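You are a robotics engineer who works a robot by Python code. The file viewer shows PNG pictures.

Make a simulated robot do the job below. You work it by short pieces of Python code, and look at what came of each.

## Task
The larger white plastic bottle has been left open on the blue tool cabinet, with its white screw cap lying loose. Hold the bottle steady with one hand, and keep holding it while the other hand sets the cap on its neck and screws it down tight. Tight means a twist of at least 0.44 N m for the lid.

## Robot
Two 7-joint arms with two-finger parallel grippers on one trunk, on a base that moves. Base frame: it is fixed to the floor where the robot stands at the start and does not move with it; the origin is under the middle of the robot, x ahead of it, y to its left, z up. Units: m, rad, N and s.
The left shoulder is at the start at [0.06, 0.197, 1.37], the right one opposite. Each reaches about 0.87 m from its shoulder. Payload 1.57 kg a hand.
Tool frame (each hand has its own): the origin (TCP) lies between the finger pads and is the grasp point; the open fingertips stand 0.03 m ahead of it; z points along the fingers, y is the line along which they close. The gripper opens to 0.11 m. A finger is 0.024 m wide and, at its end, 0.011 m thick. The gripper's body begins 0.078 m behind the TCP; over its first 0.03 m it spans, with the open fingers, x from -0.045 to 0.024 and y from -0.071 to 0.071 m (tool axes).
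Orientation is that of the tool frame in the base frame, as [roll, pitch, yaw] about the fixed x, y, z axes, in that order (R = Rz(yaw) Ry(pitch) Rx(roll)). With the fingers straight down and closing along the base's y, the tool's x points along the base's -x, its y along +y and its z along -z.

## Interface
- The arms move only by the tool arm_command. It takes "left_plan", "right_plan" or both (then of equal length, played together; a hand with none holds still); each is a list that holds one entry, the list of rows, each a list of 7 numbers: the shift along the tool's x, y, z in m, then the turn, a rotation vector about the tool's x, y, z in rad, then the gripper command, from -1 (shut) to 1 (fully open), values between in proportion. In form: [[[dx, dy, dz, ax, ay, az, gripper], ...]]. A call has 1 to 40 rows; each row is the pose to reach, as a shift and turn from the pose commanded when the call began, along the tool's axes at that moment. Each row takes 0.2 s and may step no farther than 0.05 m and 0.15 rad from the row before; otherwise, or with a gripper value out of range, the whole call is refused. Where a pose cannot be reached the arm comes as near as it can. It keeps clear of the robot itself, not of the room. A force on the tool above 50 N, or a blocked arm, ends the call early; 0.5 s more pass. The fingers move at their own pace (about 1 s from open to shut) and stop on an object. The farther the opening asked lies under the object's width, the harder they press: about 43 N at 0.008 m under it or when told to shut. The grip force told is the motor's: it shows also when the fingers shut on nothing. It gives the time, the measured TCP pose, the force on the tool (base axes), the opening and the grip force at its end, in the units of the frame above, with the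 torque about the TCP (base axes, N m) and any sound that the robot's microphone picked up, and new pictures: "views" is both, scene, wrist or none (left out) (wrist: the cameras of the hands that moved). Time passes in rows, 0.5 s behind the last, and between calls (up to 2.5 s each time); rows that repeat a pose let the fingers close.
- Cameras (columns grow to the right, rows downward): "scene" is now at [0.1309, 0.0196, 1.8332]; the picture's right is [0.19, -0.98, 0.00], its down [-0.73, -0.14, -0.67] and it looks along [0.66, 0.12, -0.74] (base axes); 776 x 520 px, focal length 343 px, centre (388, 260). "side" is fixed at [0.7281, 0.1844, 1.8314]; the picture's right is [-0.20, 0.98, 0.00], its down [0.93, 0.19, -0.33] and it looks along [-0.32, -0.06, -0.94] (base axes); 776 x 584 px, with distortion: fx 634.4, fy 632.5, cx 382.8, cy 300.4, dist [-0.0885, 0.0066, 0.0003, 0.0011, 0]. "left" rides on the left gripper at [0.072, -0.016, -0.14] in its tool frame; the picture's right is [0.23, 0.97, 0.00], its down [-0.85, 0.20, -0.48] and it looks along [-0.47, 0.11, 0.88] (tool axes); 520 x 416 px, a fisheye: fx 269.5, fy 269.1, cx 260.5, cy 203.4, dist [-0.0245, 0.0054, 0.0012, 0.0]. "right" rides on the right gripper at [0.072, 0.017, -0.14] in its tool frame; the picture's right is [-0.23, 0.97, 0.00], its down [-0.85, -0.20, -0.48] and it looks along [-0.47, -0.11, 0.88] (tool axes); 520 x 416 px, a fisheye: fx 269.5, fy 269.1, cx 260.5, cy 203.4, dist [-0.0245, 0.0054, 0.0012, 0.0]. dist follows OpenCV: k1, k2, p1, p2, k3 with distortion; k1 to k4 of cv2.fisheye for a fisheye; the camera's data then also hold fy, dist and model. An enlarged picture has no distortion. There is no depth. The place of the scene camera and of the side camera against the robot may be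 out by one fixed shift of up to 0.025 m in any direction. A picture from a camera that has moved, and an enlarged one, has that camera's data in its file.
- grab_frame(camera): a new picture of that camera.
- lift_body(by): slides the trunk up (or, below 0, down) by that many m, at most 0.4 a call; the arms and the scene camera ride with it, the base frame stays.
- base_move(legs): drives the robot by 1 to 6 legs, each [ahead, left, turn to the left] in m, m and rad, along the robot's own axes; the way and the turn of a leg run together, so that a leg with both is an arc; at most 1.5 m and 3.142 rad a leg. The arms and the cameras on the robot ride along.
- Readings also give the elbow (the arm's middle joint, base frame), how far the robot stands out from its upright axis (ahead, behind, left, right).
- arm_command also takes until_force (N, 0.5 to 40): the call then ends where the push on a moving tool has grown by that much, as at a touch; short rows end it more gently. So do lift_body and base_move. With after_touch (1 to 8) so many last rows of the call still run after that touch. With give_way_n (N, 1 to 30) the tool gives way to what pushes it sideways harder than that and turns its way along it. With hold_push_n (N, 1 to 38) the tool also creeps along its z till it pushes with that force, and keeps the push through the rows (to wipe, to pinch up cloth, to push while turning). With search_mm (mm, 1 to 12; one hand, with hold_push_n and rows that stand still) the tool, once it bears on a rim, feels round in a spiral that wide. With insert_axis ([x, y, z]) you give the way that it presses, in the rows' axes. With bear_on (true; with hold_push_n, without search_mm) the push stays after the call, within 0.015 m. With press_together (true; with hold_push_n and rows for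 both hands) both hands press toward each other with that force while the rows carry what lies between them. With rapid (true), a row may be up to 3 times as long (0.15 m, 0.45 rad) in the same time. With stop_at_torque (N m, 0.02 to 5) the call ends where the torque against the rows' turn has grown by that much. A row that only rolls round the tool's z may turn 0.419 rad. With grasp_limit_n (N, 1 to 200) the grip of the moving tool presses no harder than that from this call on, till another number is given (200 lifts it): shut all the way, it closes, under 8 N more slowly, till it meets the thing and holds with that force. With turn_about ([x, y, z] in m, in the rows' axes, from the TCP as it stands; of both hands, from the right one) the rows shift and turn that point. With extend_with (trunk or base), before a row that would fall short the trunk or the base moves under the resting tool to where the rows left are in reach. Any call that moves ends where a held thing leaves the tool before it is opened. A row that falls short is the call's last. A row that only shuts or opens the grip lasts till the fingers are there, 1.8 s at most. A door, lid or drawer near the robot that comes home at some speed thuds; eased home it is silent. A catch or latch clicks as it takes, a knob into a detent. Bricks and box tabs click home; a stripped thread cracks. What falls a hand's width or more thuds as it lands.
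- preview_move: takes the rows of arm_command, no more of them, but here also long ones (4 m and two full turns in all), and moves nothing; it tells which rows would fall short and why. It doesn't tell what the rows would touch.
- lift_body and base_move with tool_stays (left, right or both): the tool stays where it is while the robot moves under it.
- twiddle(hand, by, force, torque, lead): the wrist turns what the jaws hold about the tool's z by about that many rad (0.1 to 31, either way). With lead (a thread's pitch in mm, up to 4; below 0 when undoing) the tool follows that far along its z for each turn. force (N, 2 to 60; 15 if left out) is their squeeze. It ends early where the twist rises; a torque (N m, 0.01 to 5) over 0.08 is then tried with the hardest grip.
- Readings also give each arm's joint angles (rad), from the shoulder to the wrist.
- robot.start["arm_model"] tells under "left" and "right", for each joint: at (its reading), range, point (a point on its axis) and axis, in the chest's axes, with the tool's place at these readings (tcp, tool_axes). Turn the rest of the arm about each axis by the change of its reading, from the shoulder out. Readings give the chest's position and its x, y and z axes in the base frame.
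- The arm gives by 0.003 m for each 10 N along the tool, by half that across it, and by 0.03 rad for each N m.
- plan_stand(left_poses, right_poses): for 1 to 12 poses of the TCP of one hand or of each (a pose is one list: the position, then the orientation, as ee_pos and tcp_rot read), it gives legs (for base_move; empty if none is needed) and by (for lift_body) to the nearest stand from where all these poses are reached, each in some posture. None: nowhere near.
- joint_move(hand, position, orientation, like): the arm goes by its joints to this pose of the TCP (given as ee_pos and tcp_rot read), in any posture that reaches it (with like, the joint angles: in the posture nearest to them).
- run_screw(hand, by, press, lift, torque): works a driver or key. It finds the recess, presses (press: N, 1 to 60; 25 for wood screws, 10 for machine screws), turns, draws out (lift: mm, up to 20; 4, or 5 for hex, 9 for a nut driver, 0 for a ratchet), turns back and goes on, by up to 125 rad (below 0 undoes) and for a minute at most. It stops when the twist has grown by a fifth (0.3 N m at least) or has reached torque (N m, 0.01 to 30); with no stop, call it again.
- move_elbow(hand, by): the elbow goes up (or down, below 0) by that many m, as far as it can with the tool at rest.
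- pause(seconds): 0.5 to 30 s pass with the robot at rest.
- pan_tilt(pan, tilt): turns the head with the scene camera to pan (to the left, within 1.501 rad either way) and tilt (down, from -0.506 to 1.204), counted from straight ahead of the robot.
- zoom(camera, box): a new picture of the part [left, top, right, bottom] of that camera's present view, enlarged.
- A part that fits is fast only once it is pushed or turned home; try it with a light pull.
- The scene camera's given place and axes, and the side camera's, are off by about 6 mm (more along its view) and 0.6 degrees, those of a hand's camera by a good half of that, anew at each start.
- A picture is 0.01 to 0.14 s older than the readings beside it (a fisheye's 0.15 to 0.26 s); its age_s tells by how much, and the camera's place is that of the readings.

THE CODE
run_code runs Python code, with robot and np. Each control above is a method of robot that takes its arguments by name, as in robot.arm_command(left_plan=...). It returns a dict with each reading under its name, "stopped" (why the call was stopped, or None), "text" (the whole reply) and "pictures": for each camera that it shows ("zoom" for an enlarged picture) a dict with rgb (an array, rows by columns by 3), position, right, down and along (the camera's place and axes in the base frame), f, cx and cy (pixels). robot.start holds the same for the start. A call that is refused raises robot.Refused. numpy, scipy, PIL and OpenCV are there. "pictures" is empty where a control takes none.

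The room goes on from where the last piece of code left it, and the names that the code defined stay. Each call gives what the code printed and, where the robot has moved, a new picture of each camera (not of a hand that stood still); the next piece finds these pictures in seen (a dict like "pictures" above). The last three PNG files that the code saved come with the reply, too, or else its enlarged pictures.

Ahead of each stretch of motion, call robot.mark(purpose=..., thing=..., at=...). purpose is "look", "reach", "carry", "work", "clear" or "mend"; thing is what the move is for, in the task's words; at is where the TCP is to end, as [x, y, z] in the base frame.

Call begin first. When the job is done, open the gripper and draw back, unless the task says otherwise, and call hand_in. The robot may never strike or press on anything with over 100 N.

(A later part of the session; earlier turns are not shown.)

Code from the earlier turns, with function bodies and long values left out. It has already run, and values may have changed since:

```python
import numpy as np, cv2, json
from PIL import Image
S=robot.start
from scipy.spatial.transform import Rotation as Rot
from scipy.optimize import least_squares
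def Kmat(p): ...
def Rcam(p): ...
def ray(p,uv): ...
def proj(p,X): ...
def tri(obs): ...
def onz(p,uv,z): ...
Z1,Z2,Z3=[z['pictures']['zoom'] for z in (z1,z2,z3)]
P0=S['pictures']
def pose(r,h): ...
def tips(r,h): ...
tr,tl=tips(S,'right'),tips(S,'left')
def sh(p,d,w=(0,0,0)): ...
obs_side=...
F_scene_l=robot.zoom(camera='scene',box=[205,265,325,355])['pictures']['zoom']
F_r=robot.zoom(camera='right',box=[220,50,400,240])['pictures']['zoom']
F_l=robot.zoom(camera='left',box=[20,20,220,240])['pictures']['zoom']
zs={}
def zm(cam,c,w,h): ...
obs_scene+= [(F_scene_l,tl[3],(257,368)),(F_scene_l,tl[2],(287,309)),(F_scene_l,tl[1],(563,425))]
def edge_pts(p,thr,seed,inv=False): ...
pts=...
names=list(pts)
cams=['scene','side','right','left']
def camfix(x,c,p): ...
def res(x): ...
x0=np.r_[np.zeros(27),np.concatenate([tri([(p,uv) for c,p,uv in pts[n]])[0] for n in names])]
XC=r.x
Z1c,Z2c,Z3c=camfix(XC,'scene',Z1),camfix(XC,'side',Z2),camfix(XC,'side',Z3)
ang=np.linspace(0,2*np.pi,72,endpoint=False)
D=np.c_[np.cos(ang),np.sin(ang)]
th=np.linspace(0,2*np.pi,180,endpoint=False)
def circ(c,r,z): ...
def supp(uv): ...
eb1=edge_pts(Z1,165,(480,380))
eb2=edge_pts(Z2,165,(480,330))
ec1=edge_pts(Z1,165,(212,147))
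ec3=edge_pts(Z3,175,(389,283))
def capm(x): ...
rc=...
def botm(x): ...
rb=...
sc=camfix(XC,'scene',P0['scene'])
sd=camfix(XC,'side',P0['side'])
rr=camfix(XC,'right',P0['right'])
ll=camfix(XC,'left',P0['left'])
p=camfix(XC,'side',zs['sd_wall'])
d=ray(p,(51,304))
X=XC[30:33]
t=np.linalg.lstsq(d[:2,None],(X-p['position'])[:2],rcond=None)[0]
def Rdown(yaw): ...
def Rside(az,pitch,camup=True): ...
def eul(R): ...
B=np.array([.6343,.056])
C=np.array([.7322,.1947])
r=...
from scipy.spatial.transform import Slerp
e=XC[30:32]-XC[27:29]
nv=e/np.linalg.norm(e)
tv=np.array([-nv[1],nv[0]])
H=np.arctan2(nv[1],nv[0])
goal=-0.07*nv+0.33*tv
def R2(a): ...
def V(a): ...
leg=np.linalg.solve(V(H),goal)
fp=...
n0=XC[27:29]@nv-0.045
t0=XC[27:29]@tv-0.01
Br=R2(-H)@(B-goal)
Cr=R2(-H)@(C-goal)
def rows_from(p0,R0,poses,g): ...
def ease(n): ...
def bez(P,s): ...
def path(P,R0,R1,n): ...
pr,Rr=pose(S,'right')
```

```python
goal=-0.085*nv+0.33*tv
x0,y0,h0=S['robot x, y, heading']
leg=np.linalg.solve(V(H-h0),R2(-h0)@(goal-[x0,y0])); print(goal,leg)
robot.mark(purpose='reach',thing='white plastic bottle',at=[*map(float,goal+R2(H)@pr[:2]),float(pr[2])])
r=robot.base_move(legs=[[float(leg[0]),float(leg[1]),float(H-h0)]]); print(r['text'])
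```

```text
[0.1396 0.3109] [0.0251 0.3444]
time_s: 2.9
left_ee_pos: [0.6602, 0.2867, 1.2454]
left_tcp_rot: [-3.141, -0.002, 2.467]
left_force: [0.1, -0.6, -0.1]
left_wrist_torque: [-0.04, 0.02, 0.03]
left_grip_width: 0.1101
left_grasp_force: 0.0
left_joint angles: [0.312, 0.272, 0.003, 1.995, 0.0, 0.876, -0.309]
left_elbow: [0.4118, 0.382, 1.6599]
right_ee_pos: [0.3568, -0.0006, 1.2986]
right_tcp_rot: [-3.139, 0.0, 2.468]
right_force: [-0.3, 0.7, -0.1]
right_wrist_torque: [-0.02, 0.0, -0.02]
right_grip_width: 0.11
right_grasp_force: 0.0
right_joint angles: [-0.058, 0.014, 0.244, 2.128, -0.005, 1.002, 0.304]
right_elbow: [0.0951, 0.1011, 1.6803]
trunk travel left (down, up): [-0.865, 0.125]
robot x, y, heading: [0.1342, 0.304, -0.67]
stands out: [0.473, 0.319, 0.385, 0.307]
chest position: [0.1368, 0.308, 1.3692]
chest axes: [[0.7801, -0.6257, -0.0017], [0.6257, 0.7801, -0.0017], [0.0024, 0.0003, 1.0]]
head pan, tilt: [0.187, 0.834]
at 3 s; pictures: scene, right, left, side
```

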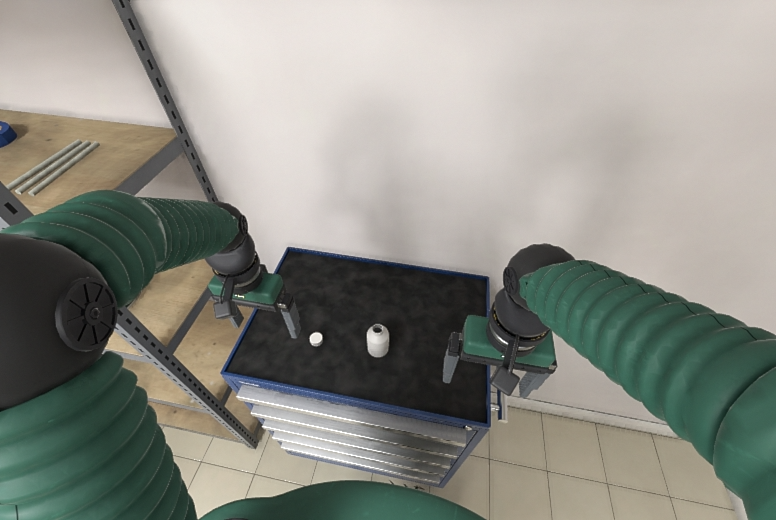

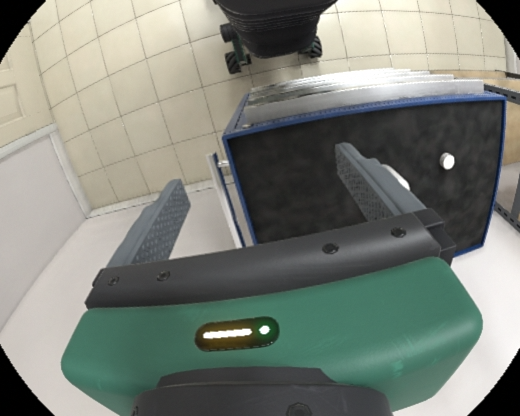

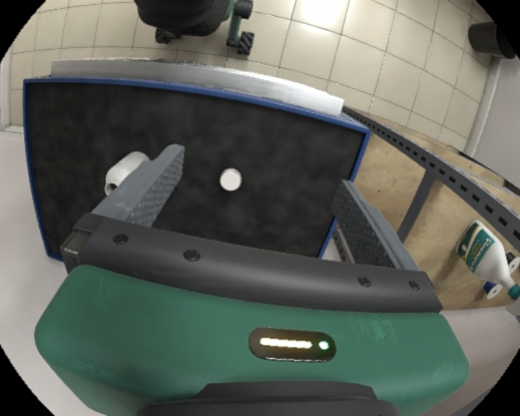

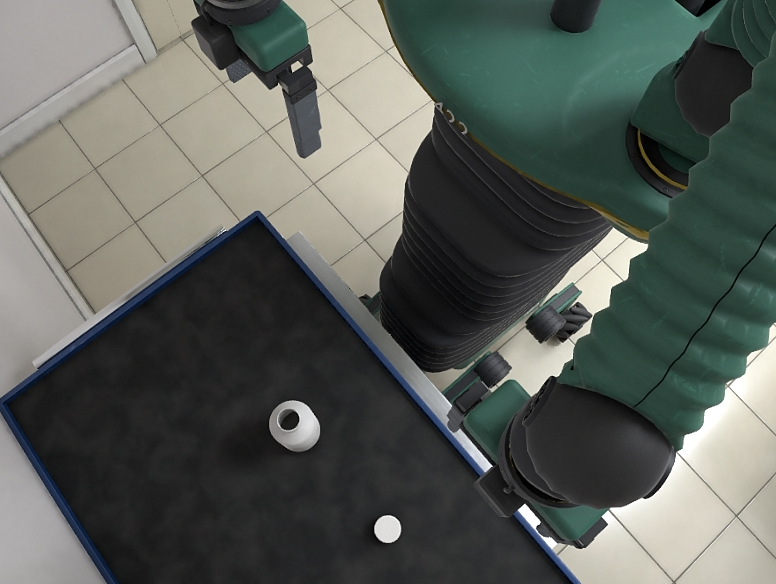

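```python
S1=r; P1=dict(seen)
A_sc=zm('scene',(347,340),120,80); A_l=zm('left',(231,180),80,64); A_r=zm('right',(447,161),60,48)
print(A_sc['rgb'].shape,A_l['rgb'].shape)
for nm,p in (('l',A_l),('r',A_r)):
    print(nm,proj(p,[*C,.9775]))
print(proj(sh(A_sc,XC[:3]),[[*C,.9775],[*B,1.065]]),proj(sh(A_sc,np.r_[R2(-.67)@XC[:2],XC[2]]),[[*C,.9775],[*B,1.065]]))
pr,Rr=pose(S1,'right'); pl,Rl=pose(S1,'left')
for az in (50,65):
    R1=Rside(H+np.radians(az),np.radians(20)); g=np.r_[B,1.003]; pre=g-0.09*R1[:,2]
    ps=path([pr,pre-0.05*R1[:,2]+[0,0,.05],pre],Rr,R1,24)+path([pre,g],R1,R1,5)
    pp=path([pl,np.r_[C,1.15],np.r_[C,1.06]],Rl,Rdown(H),24)+path([np.r_[C,1.06],np.r_[C,.992]],Rdown(H),Rdown(H),5)
    print(az,robot.preview_move(right_plan=rows_from(pr,Rr,ps,1),left_plan=rows_from(pl,Rl,pp,1))['text'])
```

```text
(520, 776, 3) (520, 520, 3)
l [259.71   270.4197]
r [257.7939 289.6007]
[[198.5049 267.209 ]
 [596.7682 204.2454]] [[215.627  267.6913]
 [615.5502 204.7623]]
50 every row is in reach
65 every row is in reach
at 3 s; pictures: scene, side, 030_zoom.png, 031_zoom.png, 032_zoom.png
```

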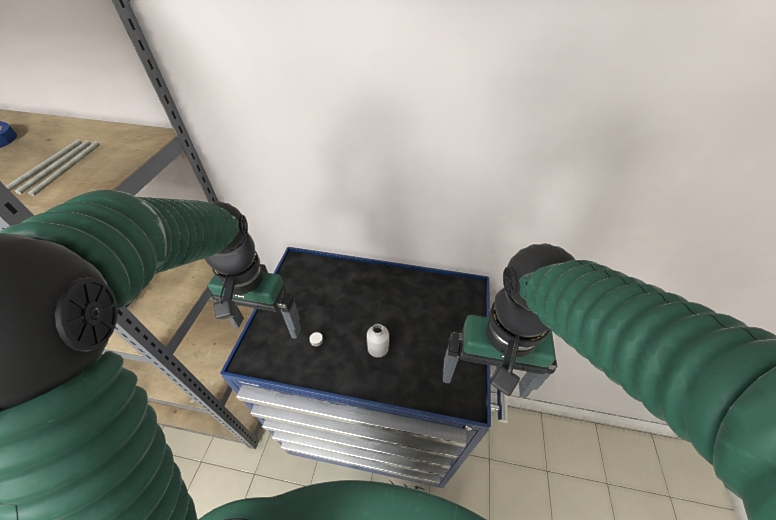

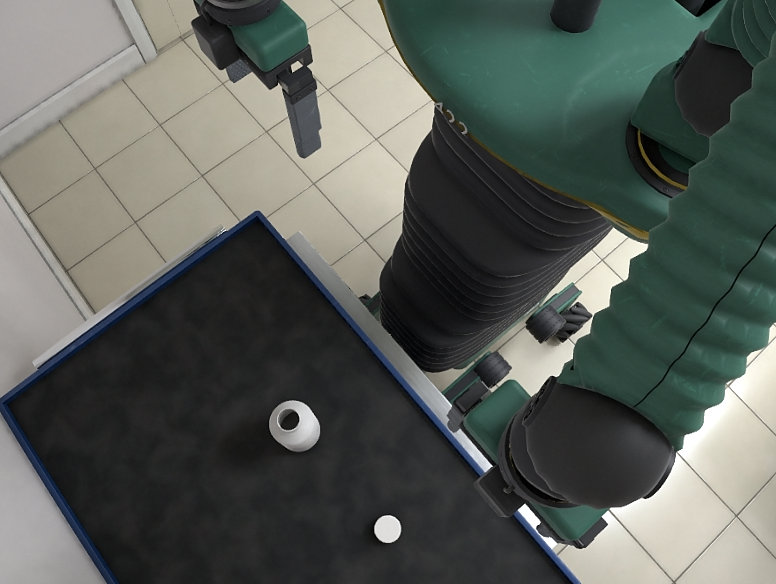

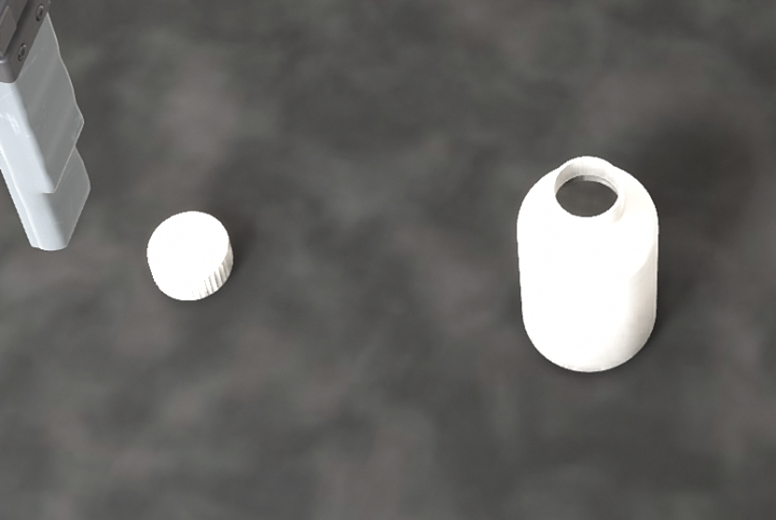

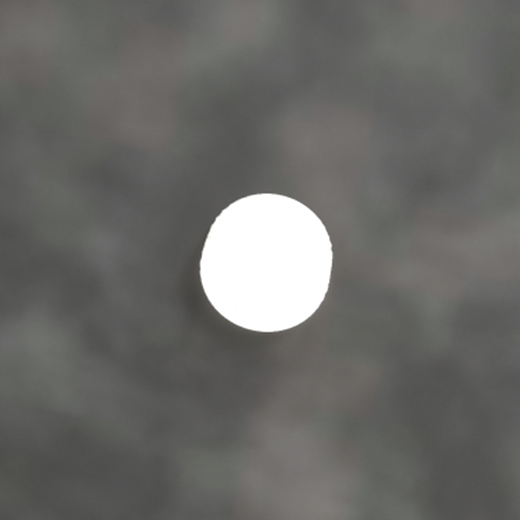

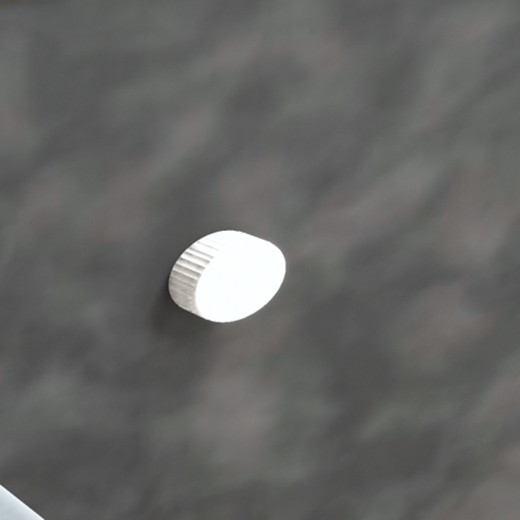

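```python
def gcmd(w): return 2*w/0.11-1
RB=Rside(H+np.radians(55),np.radians(20)); gB=np.r_[B,1.003]; preB=gB-0.095*RB[:,2]
RC=Rdown(H+2.45); preC=np.r_[C,1.055]
n=24
ps=path([pr,preB-0.05*RB[:,2]+[0,0,.05],preB],Rr,RB,n)
pp=path([pl,np.r_[C,1.15],preC],Rl,RC,n)
rp=rows_from(pr,Rr,ps,1); lp=rows_from(pl,Rl,pp,1+(gcmd(0.064)-1)*ease(n))
t=robot.preview_move(right_plan=rp,left_plan=lp)['text']; print(t)
if 'every row' in t:
    robot.mark(purpose='reach',thing='white plastic bottle and its screw cap',at=preB.tolist())
    r=robot.arm_command(right_plan=rp,left_plan=lp); print(r['text']); print(preB,preC,eul(RB),eul(RC))
```

```text
every row is in reach
time_s: 8.8
left_ee_pos: [0.7289, 0.194, 1.0543]
left_tcp_rot: [3.14, -0.001, -1.365]
left_force: [-0.6, 0.7, 0.3]
left_wrist_torque: [-0.02, 0.04, 0.04]
left_grip_width: 0.0634
left_grasp_force: 0.1
left_joint angles: [-0.12, 0.976, -0.431, 1.597, 0.572, 0.696, 1.862]
left_elbow: [0.5058, 0.2346, 1.5181]
right_ee_pos: [0.5467, 0.0294, 1.038]
right_tcp_rot: [-3.13, -1.224, 0.276]
right_force: [0.2, -0.1, -0.4]
right_wrist_torque: [-0.01, 0.0, -0.01]
right_grip_width: 0.11
right_grasp_force: 0.0
right_joint angles: [0.585, 1.532, 0.686, 2.004, 2.194, 0.684, -0.696]
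right_elbow: [0.1731, -0.175, 1.3535]
left joints allow a turn about the tool's z of: [5.934, -1.396]
right joints allow a turn about the tool's z of: [4.712, -3.142]
trunk travel left (down, up): [-0.865, 0.125]
robot x, y, heading: [0.1339, 0.3037, -0.67]
stands out: [0.622, 0.319, 0.344, 0.426]
chest position: [0.1358, 0.3042, 1.3693]
chest axes: [[0.78, -0.6257, -0.0027], [0.6257, 0.78, 0.0], [0.0021, -0.0017, 1.0]]
head pan, tilt: [0.187, 0.834]
[0.5486 0.0308 1.0355] [0.7322 0.1947 1.055 ] [3.141592653589793, -1.2217304763960306, 0.285691649780883] [3.141592653589793, 0.0, -1.3658320924057914]
at 9 s; pictures: scene, right, left, side
```

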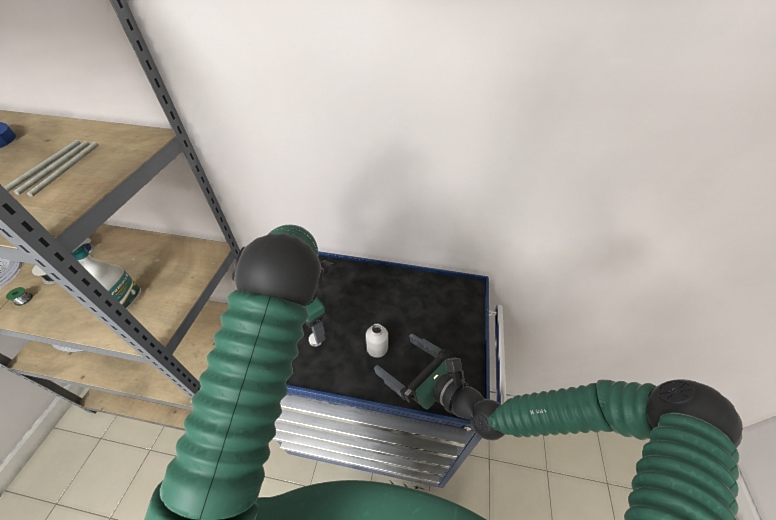

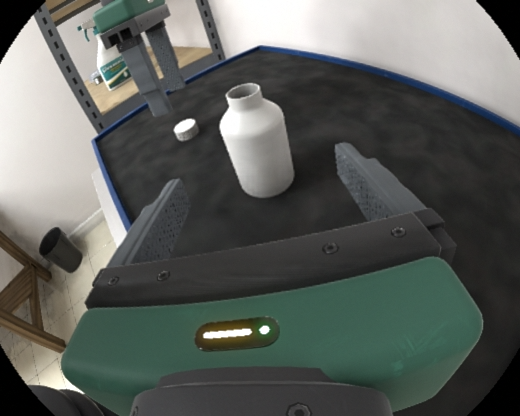

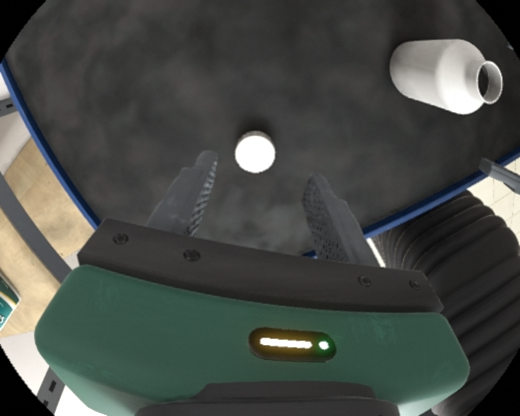

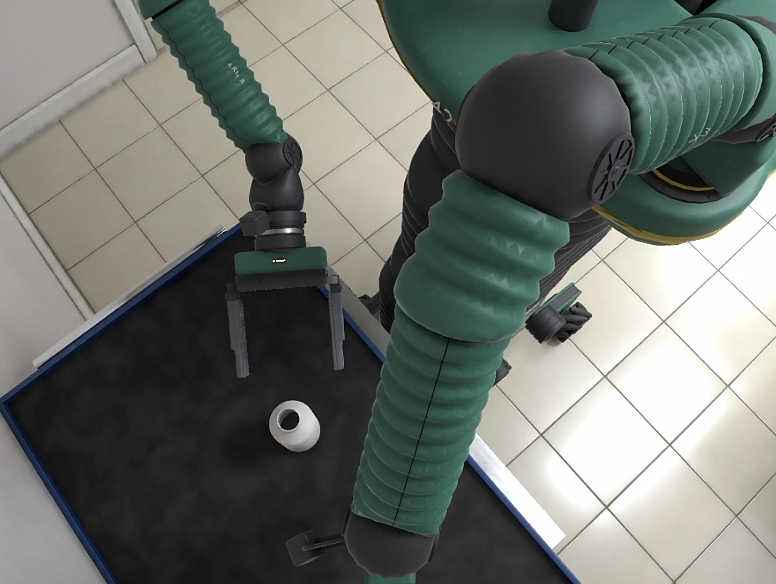

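```python
S2=r; P2=dict(seen)
def zb(cam,box): return robot.zoom(camera=cam,box=box)['pictures']['zoom']
B_l=zb('left',[185,100,345,240]); B_lb=zb('left',[380,20,510,130]); B_r=zb('right',[140,70,310,210])
```

```text
at 9 s; pictures: 039_zoom.png, 040_zoom.png, 041_zoom.png
```

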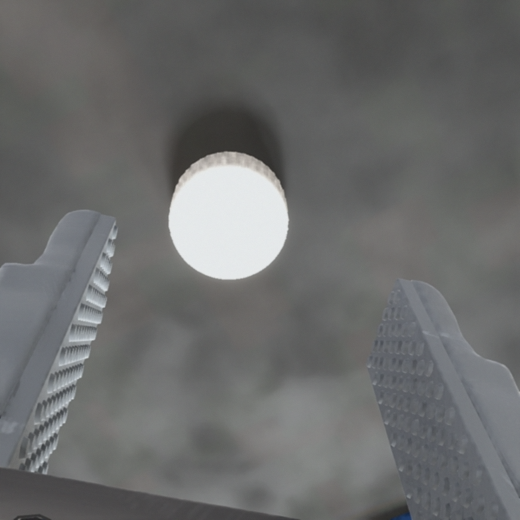

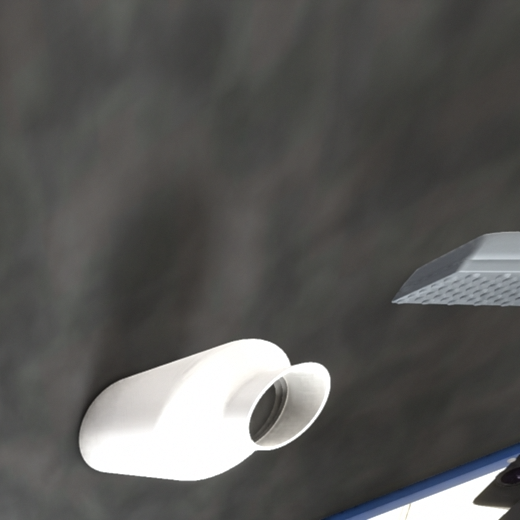

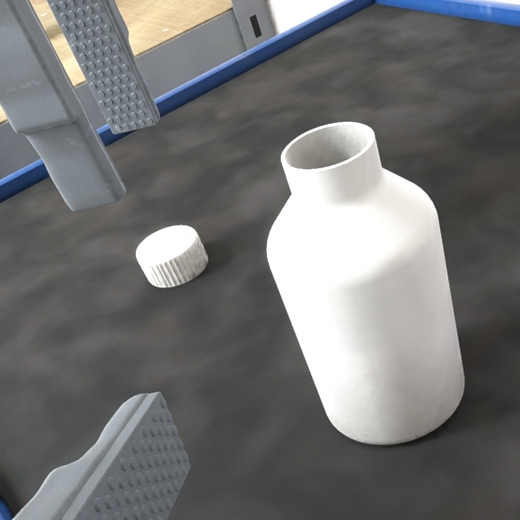

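```python
B_sd=zb('side',[200,330,370,460]); B_rc=zb('right',[140,75,215,150]); B_rf=zb('right',[150,110,380,240])
```

```text
at 9 s; pictures: 042_zoom.png, 043_zoom.png, 044_zoom.png
```

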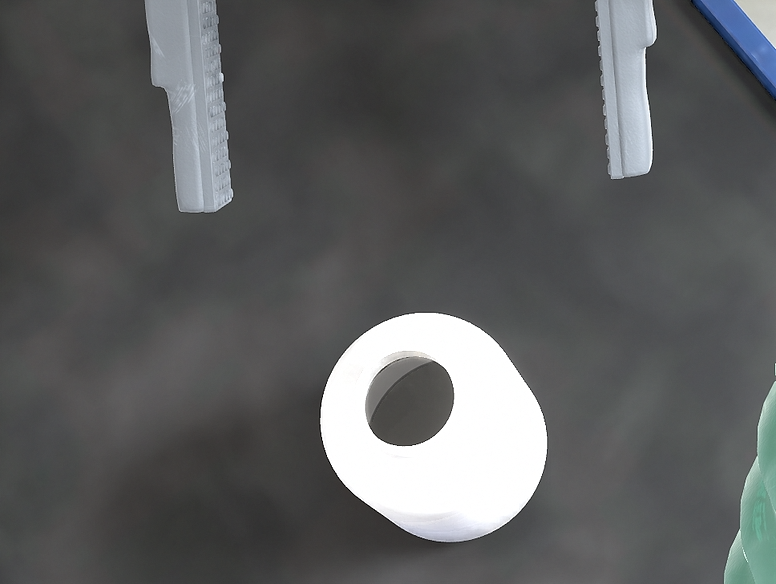

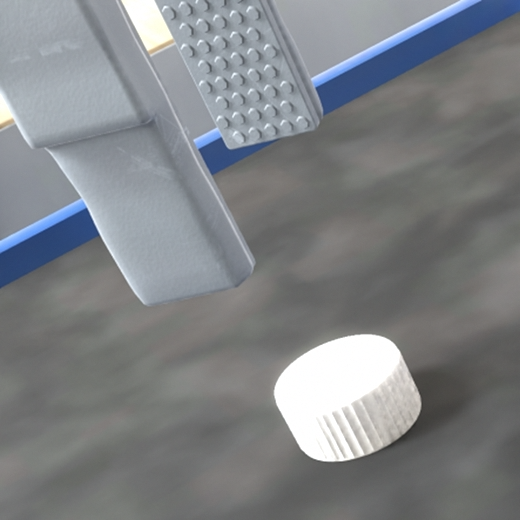

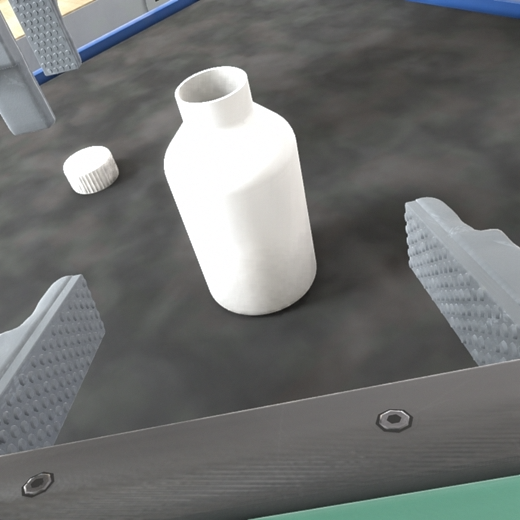

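```python
def loc(p,v):
    R=Rcam(p); return sh(p,R@v[:3],R@v[3:6])
def tip(r,h,sx,sy,q):
    p,R=pose(r,h); return p+R@np.array([sx*q[0],sy*(r[h+'_grip_width']/2+q[1]),q[2]])
fo=[('left',B_l,'left',1,-1,(114,218)),('left',B_l,'left',1,1,(400,279)),('left',B_l,'left',-1,1,(368,367)),
('right',B_r,'right',1,-1,(160,392)),('right',B_r,'right',-1,-1,(191,466)),('right',B_rf,'right',1,1,(406,203)),('right',B_rf,'right',-1,1,(409,264)),
('side',B_sd,'right',1,1,(216,211)),('side',B_sd,'right',-1,1,(231,200)),('side',B_sd,'right',1,-1,(611,178)),
('right',B_rc,'left',-1,-1,(228,148)),('right',B_rc,'left',1,-1,(317,127)),('right',B_rc,'left',1,1,(254,270)),
('left',B_lb,'right',-1,-1,(393,302)),('left',B_lb,'right',1,-1,(458,272))]
sil_c=[('left',B_l,edge_pts(B_l,150,(228,220))),('right',B_rc,edge_pts(B_rc,160,(340,380))),('side',Z3,ec3)]
sil_b=[('left',B_lb,edge_pts(B_lb,135,(190,420))),('right',B_r,edge_pts(B_r,135,(340,260))),('side',Z2,eb2)]
# x: left cam 0:6, right cam 6:12, side 12:18, tip 18:21, right-hand pose error 21:24, cap 24:29, bottle 29:36
def cf(x,c,p):
    if c=='left': return loc(p,x[0:6])
    if c=='right': return sh(loc(p,x[6:12]),x[21:24])
    return loc(camfix(XC,'side',p),x[12:18])
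def res2(x):
    r=[x[0:3]/.003,x[3:6]/.006,x[6:9]/.003,x[9:12]/.006,x[12:15]/.005,x[15:18]/.004,(x[18:21]-[.011,.001,.0295])/[.002,.001,.0005],x[21:24]/.002,[(x[32]-x[27]-.002)/.002]]
    for c,p,h,sx,sy,uv in fo: r.append((proj(cf(x,c,p),tip(S2,h,sx,sy,x[18:21])+(x[21:24] if h=='right' else 0))-uv)/2)
    for c,p,e in sil_c: r.append((supp(proj(cf(x,c,p),capm(x[24:29])))-supp(e)-.3)/4)
    for c,p,e in sil_b: r.append((supp(proj(cf(x,c,p),botm(x[29:36])))-supp(e)-.3)/4)
    return np.concatenate(r)
x0=np.r_[np.zeros(18),.011,.001,.0295,0,0,0,rc.x,rb.x]
f=least_squares(res2,x0,x_scale=.001); X2=f.x
print(X2[:18].reshape(3,6),X2[18:21],X2[21:24],'cap',X2[24:29],'bottle',X2[29:],f.cost,sep='\n'); print(f.fun[25:55].reshape(-1,2).T*2)
for i,(c,p) in enumerate((('left',B_l),('right',B_r),('left',B_lb))):
    im=np.ascontiguousarray(p['rgb']).copy()
    for u in proj(cf(X2,c,p),np.r_[capm(X2[24:29]),botm(X2[29:])])[::4]:
        if abs(u).max()<2000: cv2.circle(im,tuple(int(round(a)) for a in u),1,(255,0,0),-1)
    Image.fromarray(im).save(f'o{i}.png')
```

```text
[[ 0.0121  0.0143 -0.0041  0.0525 -0.1015  0.1018]
 [ 0.0008 -0.0024  0.0265 -0.0399 -0.0295 -0.0216]
 [-0.0165 -0.023  -0.0635 -0.0072  0.0232  0.0008]]
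[ 0.0112 -0.0086  0.0294]
[-0.0087 -0.0235  0.0235]
cap
[0.7389 0.1993 0.0185 0.9563 0.9687]
bottle
[ 0.6308  0.0519  0.0313  0.9778  1.0253 -0.      1.0754]
12898.136751305596
[[  56.1969  -31.6478  -14.299    21.7717   24.5253   20.3505   22.1681  -20.9613  -22.8455 -102.1411  -10.4573  -14.86     -2.8141  -20.6512
   -32.0912]
 [  15.3064  -25.3073  -25.3831  -26.6385  -15.5822  -16.9721   -1.8708  -26.9464  -25.7954  -21.0665    6.6132    8.1882  -32.017   137.6155
   162.3578]]
at 9 s; pictures: o0.png, o1.png, o2.png
```

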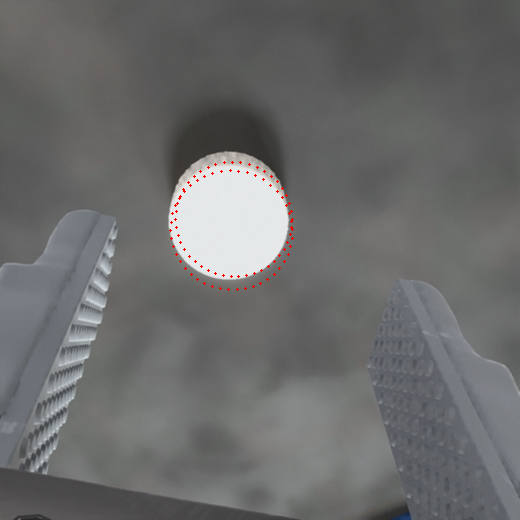

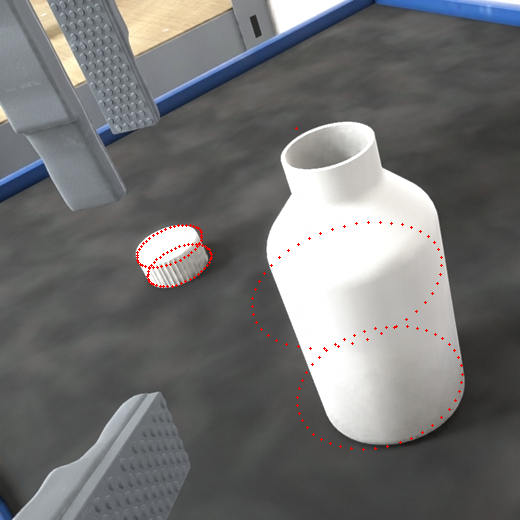

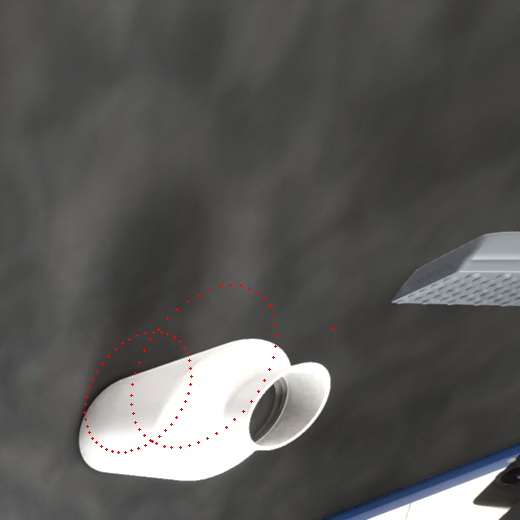

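```python
print(proj(B_lb,tips(S2,'right')))
fo[-2:]=[('left',B_lb,'right',-1,1,(393,302)),('left',B_lb,'right',1,1,(458,272))]
f=least_squares(res2,x0,x_scale=.001); X2=f.x
print(X2[:18].reshape(3,6),X2[18:21],X2[21:24],'cap',X2[24:29],'bottle',X2[29:],f.cost,sep='\n'); print(f.fun[25:55].reshape(-1,2).T*2); print(f.fun[55:].reshape(6,-1).std(1)*4)
for i,(c,p) in enumerate((('left',B_l),('right',B_r),('left',B_lb))):
    im=np.ascontiguousarray(p['rgb']).copy()
    for u in proj(cf(X2,c,p),np.r_[capm(X2[24:29]),botm(X2[29:])])[::4]:
        if abs(u).max()<2000: cv2.circle(im,tuple(int(round(a)) for a in u),1,(255,0,0),-1)
    Image.fromarray(im).save(f'o{i}.png')
```

```text
[[229.3673 544.9886]
 [255.2464 554.278 ]
 [389.7191 313.1763]
 [457.7174 283.5889]]
[[-0.0006  0.0016  0.0002 -0.0009 -0.0012  0.0042]
 [-0.0001  0.0023 -0.0051 -0.0054  0.0068  0.0008]
 [ 0.0001  0.0003 -0.0014 -0.0014 -0.0011 -0.0031]]
[0.0115 0.001  0.0297]
[ 0.0007 -0.0002 -0.0009]
cap
[0.7342 0.1952 0.017  0.9616 0.9765]
bottle
[0.6362 0.0555 0.0278 0.965  1.0365 0.0141 1.064 ]
18.24781263937147
[[ 0.6255 -1.2743  0.8407 -1.0897 -1.8661 -1.5597  1.3724 -1.9912 -1.3811  0.4273  0.2415 -1.743  -0.5318 -0.2548  0.678 ]
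 [-0.8983  0.0449 -1.2096  0.6413 -0.2904 -0.2402  2.7112  0.0759  0.0907  1.1953  1.8823  2.3289 -3.9525  0.1175 -0.1567]]
[0.4098 0.4888 0.2308 0.3499 1.2986 0.7113]
at 9 s; pictures: o0.png, o1.png, o2.png
```

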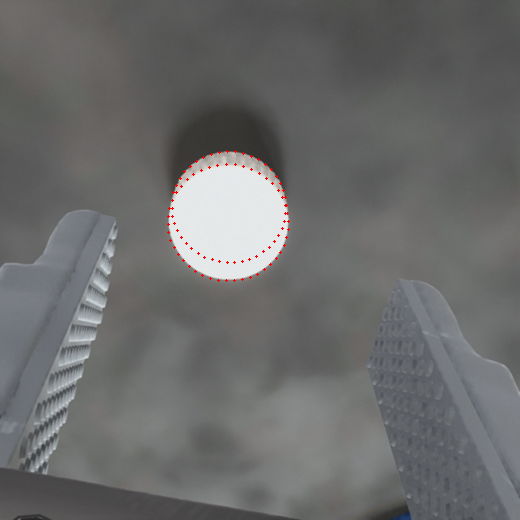

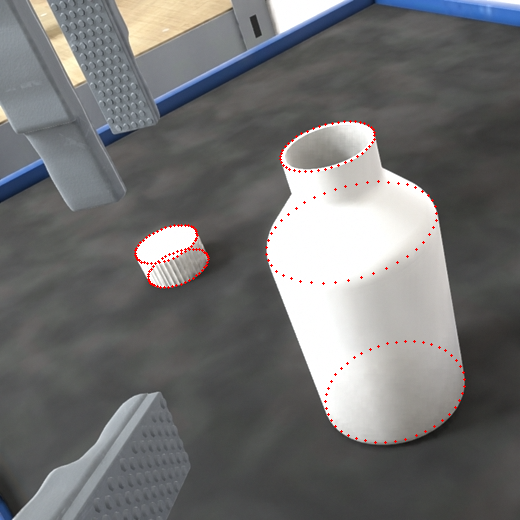

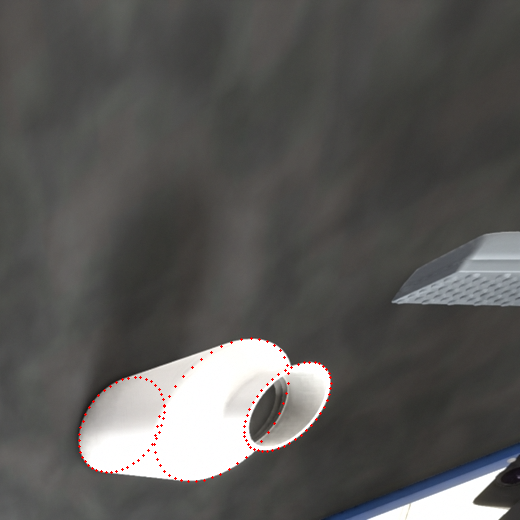

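```python
C=X2[24:26].copy(); B=X2[29:31].copy()
pr,Rr=pose(S2,'right'); pl,Rl=pose(S2,'left')
gB=np.r_[B-X2[21:23],1.003]; gC=np.r_[C,0.9945]
n=7
rp=rows_from(pr,Rr,path([pr,gB],Rr,RB,n),1+(gcmd(0.078)-1)*ease(n))
lp=rows_from(pl,Rl,path([pl,gC+[0,0,.03],gC],Rl,RC,n),gcmd(0.064)+(gcmd(0.052)-gcmd(0.064))*ease(n))
robot.mark(purpose='reach',thing='white plastic bottle and its screw cap',at=gB.tolist())
r=robot.arm_command(right_plan=rp,left_plan=lp); print(r['text']); print(gB,gC); S3=r
C_l=zb('left',[185,110,345,250]); C_r=zb('right',[150,50,370,240]); C_rc=zb('right',[100,70,200,170])
for i,(c,p) in enumerate((('left',C_l),('right',C_r),('right',C_rc))):
    im=np.ascontiguousarray(p['rgb']).copy()
    for u in proj(cf(X2,c,p),np.r_[capm(X2[24:29]),botm(X2[29:])])[::4]:
        if abs(u).max()<2000: cv2.circle(im,tuple(int(round(a)) for a in u),1,(255,0,0),-1)
    Image.fromarray(im).save(f'o{i}.png')
```

```text
time_s: 10.8
left_ee_pos: [0.7354, 0.1967, 0.9932]
left_tcp_rot: [3.14, -0.001, -1.366]
left_force: [0.3, 0.2, -0.7]
left_wrist_torque: [-0.01, 0.01, 0.0]
left_grip_width: 0.0532
left_grasp_force: 0.2
left_joint angles: [-0.072, 1.127, -0.379, 1.51, 0.611, 0.623, 1.838]
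left_elbow: [0.5307, 0.2345, 1.4725]
right_ee_pos: [0.6379, 0.0571, 1.0006]
right_tcp_rot: [-3.137, -1.218, 0.281]
right_force: [-0.5, 0.2, 0.7]
right_wrist_torque: [0.0, 0.03, 0.0]
right_grip_width: 0.0778
right_grasp_force: 0.1
right_joint angles: [0.34, 1.679, 0.766, 1.655, 2.258, 0.595, -0.649]
right_elbow: [0.24, -0.1331, 1.3106]
left joints allow a turn about the tool's z of: [5.934, -1.396]
right joints allow a turn about the tool's z of: [1.745, -3.142]
trunk travel left (down, up): [-0.865, 0.125]
robot x, y, heading: [0.134, 0.3037, -0.67]
stands out: [0.626, 0.319, 0.349, 0.351]
chest position: [0.1371, 0.3043, 1.3686]
chest axes: [[0.78, -0.6257, -0.0029], [0.6257, 0.7801, -0.0004], [0.0025, -0.0015, 1.0]]
head pan, tilt: [0.187, 0.834]
[0.6355 0.0557 1.003 ] [0.7342 0.1952 0.9945]
at 11 s; pictures: scene, right, left, side, o0.png, o1.png, o2.png
```

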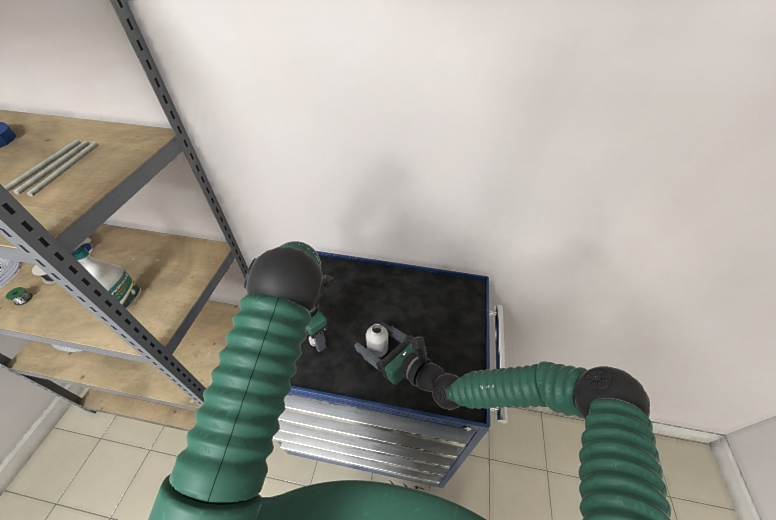

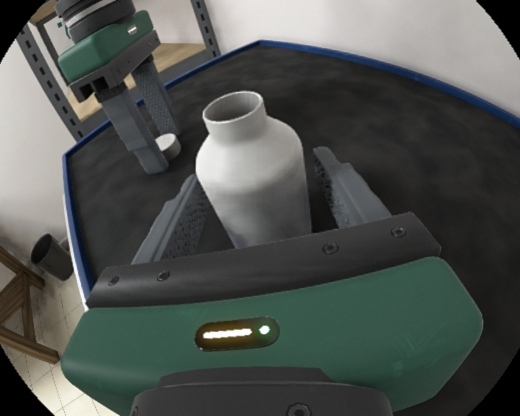

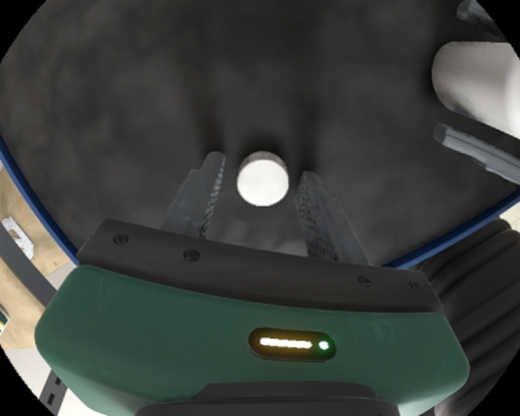

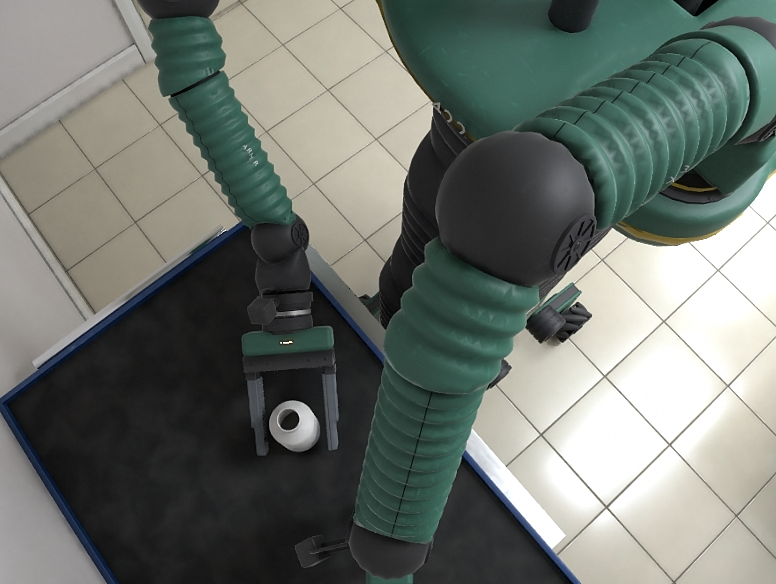

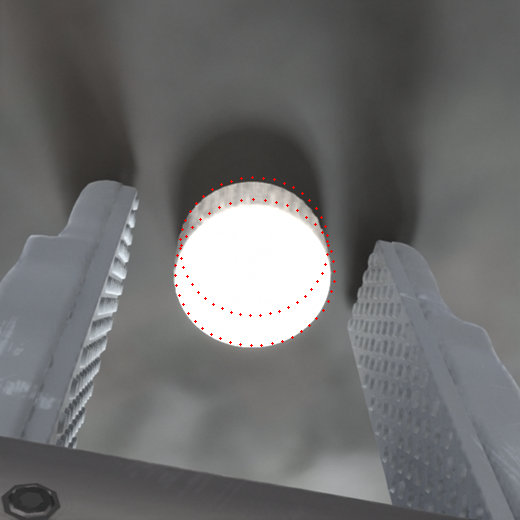

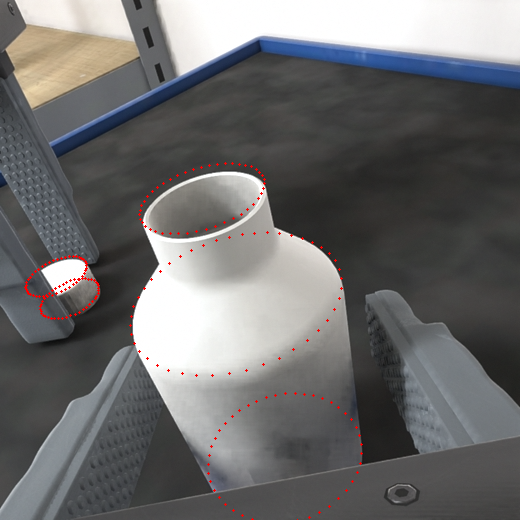

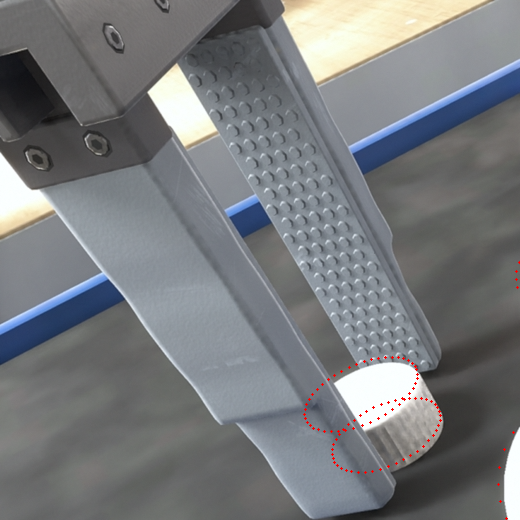

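```python
pr,Rr=pose(S3,'right'); pl,Rl=pose(S3,'left')
def capat(v): return capm([v[0],v[1],.017,v[2],v[2]+.0149])
e=edge_pts(C_l,160,(252,270)); q=cf(X2,'left',C_l)
f=least_squares(lambda v:supp(proj(q,capat(v)))-supp(e)-.3,[*C,.9616],x_scale=.001); print('cap',f.x,f.fun.std(),'tool',Rl.T@(f.x-pl))
print('left tips',proj(q,[tip(S3,'left',sx,sy,X2[18:21]) for sx,sy in((1,-1),(1,1),(-1,1))]))
q=cf(X2,'right',C_rc); print('left tips from right cam',proj(q,[tip(S3,'left',sx,sy,X2[18:21]) for sx,sy in((1,-1),(1,1))]))
C_sd=zb('side',[230,370,360,470]); q=cf(X2,'side',C_sd); print('right tips side',proj(q,[tip(S3,'right',sx,sy,X2[18:21])+X2[21:24] for sx,sy in((1,-1),(1,1))]))
print('bottle in right tool',Rr.T@(np.r_[B,1.0]-pr-X2[21:24]))
C_rc2=zb('right',[135,120,195,180]); q=cf(X2,'right',C_rc2); print(proj(q,[tip(S3,'left',sx,sy,X2[18:21]) for sx,sy in((1,-1),(1,1))]))
```

```text
cap [0.734  0.1968 0.9601] 0.501394514983643 tool [-0.0004  0.0013  0.0331]
left tips [[135.1329 182.0051]
 [377.1234 234.659 ]
 [348.295  323.0421]]
left tips from right cam [[434.8257 365.0787]
 [394.5929 480.4974]]
right tips side [[585.3362 472.9534]
 [220.3283 502.5506]]
bottle in right tool [-0.0006  0.0006 -0.0026]
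[[390.622  157.8233]
 [312.4462 382.092 ]]
at 11 s; pictures: 050_zoom.png, 051_zoom.png
```

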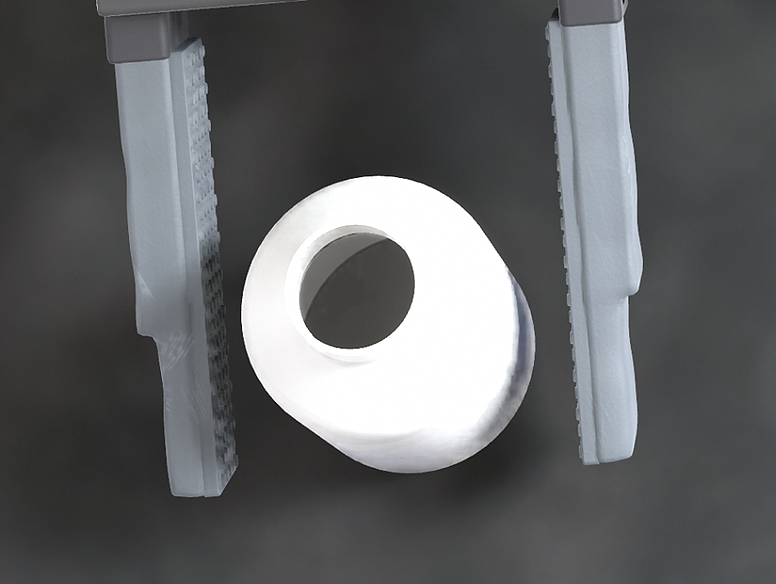

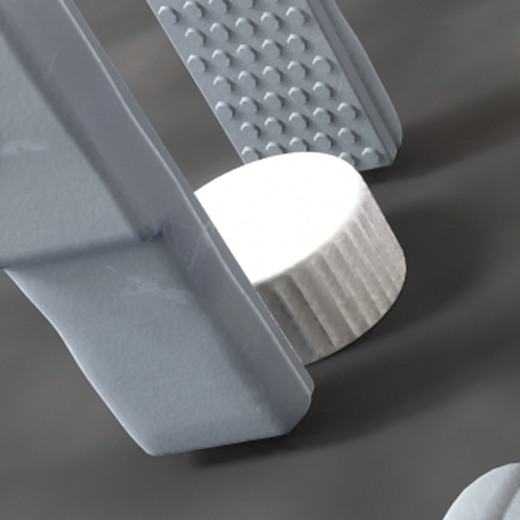

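```python
for s,p,h in ((S,P0['left'],'left'),(S1,A_l,'left'),(S2,B_l,'left'),(S2,P2['left'],'left'),(S3,C_l,'left'),(S,P0['right'],'right'),(S1,A_r,'right'),(S2,B_r,'right'),(S3,C_r,'right')):
    pp,R=pose(s,h); print(h,R.T@(p['position']-pp),R.T@p['along'],R.T@p['right'])
```

```text
left [ 0.0705 -0.0164 -0.1399] [-0.4658  0.1086  0.8782] [0.2278 0.9736 0.0004]
left [ 0.0715 -0.0165 -0.1402] [-0.4649  0.1056  0.879 ] [0.226  0.9741 0.0026]
left [ 0.0726 -0.0169 -0.1403] [-0.4665  0.1082  0.8778] [0.2272 0.9739 0.0008]
left [ 0.0726 -0.0169 -0.1403] [-0.4665  0.1082  0.8778] [0.2272 0.9739 0.0008]
left [ 0.0718 -0.0162 -0.1412] [-0.4672  0.107   0.8776] [0.2258 0.9741 0.0014]
right [ 0.0706  0.0172 -0.1397] [-0.4665 -0.1101  0.8776] [-0.2272  0.9738  0.0014]
right [ 0.0698  0.0162 -0.1409] [-0.4626 -0.1107  0.8797] [-0.2287  0.9735  0.0023]
right [ 0.0717  0.0165 -0.1385] [-0.4658 -0.1088  0.8781] [-0.2277  0.9737 -0.0001]
right [ 0.0709  0.016  -0.1407] [-0.4648 -0.1089  0.8787] [-0.2266  0.974   0.0008]
at 11 s; pictures: none, as the robot has not moved
```

```python
CT={}
for h,p in (('left',B_l),('right',B_r)):
    pp,R=pose(S2,h); q=loc(p,X2[0:6] if h=='left' else X2[6:12])
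    CT[h]=dict(position=R.T@(q['position']-pp),**{k:R.T@q[k] for k in('right','down','along')})
def intool(h,p): q=dict(p); q.update(CT[h]); return q
def ttip(w,sx,sy): return np.array([sx*X2[18],sy*(w/2+X2[19]),X2[20]])
q=intool('left',C_l)
print(proj(q,[ttip(.0525,sx,sy) for sx,sy in((1,-1),(1,1),(-1,1))]))
f=least_squares(lambda v:supp(proj(q,capat(v)))-supp(e)-.3,[0,0,.018],x_scale=.001); print('cap top in tool',f.x,f.fun.std()); capT=f.x
```

```text
[[137.933  188.0465]
 [377.2021 240.215 ]
 [348.1948 328.4394]]
cap top in tool [0.0005 0.0008 0.0192] 0.49655699226825956
at 11 s; pictures: none, as the robot has not moved
```

```python
robot.mark(purpose='reach',thing='white plastic bottle and its screw cap',at=gB.tolist())
r=robot.arm_command(left_plan=[[[.0005,.0008,.001,0,0,0,-1]]*4],right_plan=[[[0,.0005,0,0,0,0,-1]]*4],grasp_limit_n=28); print(r['text']); S4=r
D_l=zb('left',[210,125,320,235]); D_r=zb('right',[170,60,330,200]); D_sd=zb('side',[230,370,360,470])
```

```text
time_s: 12.1
left_ee_pos: [0.7333, 0.1958, 0.994]
left_tcp_rot: [-3.141, -0.003, -1.366]
left_force: [-0.4, 0.4, 1.1]
left_mean force: [-0.14, -0.05, 0.23]
left_wrist_torque: [0.02, 0.01, -0.02]
left_grip_width: 0.0327
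left_grasp_force: 24.7
left_joint angles: [-0.072, 1.126, -0.377, 1.51, 0.613, 0.621, 1.836]
left_elbow: [0.5307, 0.2345, 1.4725]
right_ee_pos: [0.6349, 0.0558, 1.0006]
right_tcp_rot: [3.137, -1.222, 0.289]
right_force: [-0.3, 0.1, 2.0]
right_mean force: [0.16, 0.08, 0.64]
right_wrist_torque: [0.04, 0.06, -0.02]
right_grip_width: 0.0537
right_grasp_force: 24.6
right_joint angles: [0.34, 1.677, 0.764, 1.656, 2.258, 0.6, -0.651]
right_elbow: [0.24, -0.1331, 1.3106]
left joints allow a turn about the tool's z of: [5.934, -1.396]
right joints allow a turn about the tool's z of: [1.745, -3.142]
trunk travel left (down, up): [-0.865, 0.125]
robot x, y, heading: [0.134, 0.3037, -0.67]
stands out: [0.625, 0.319, 0.348, 0.351]
chest position: [0.1367, 0.3044, 1.3686]
chest axes: [[0.78, -0.6257, -0.0026], [0.6257, 0.78, -0.0003], [0.0022, -0.0014, 1.0]]
head pan, tilt: [0.187, 0.834]
at 12 s; pictures: scene, right, left, side, 053_zoom.png, 054_zoom.png, 055_zoom.png
```

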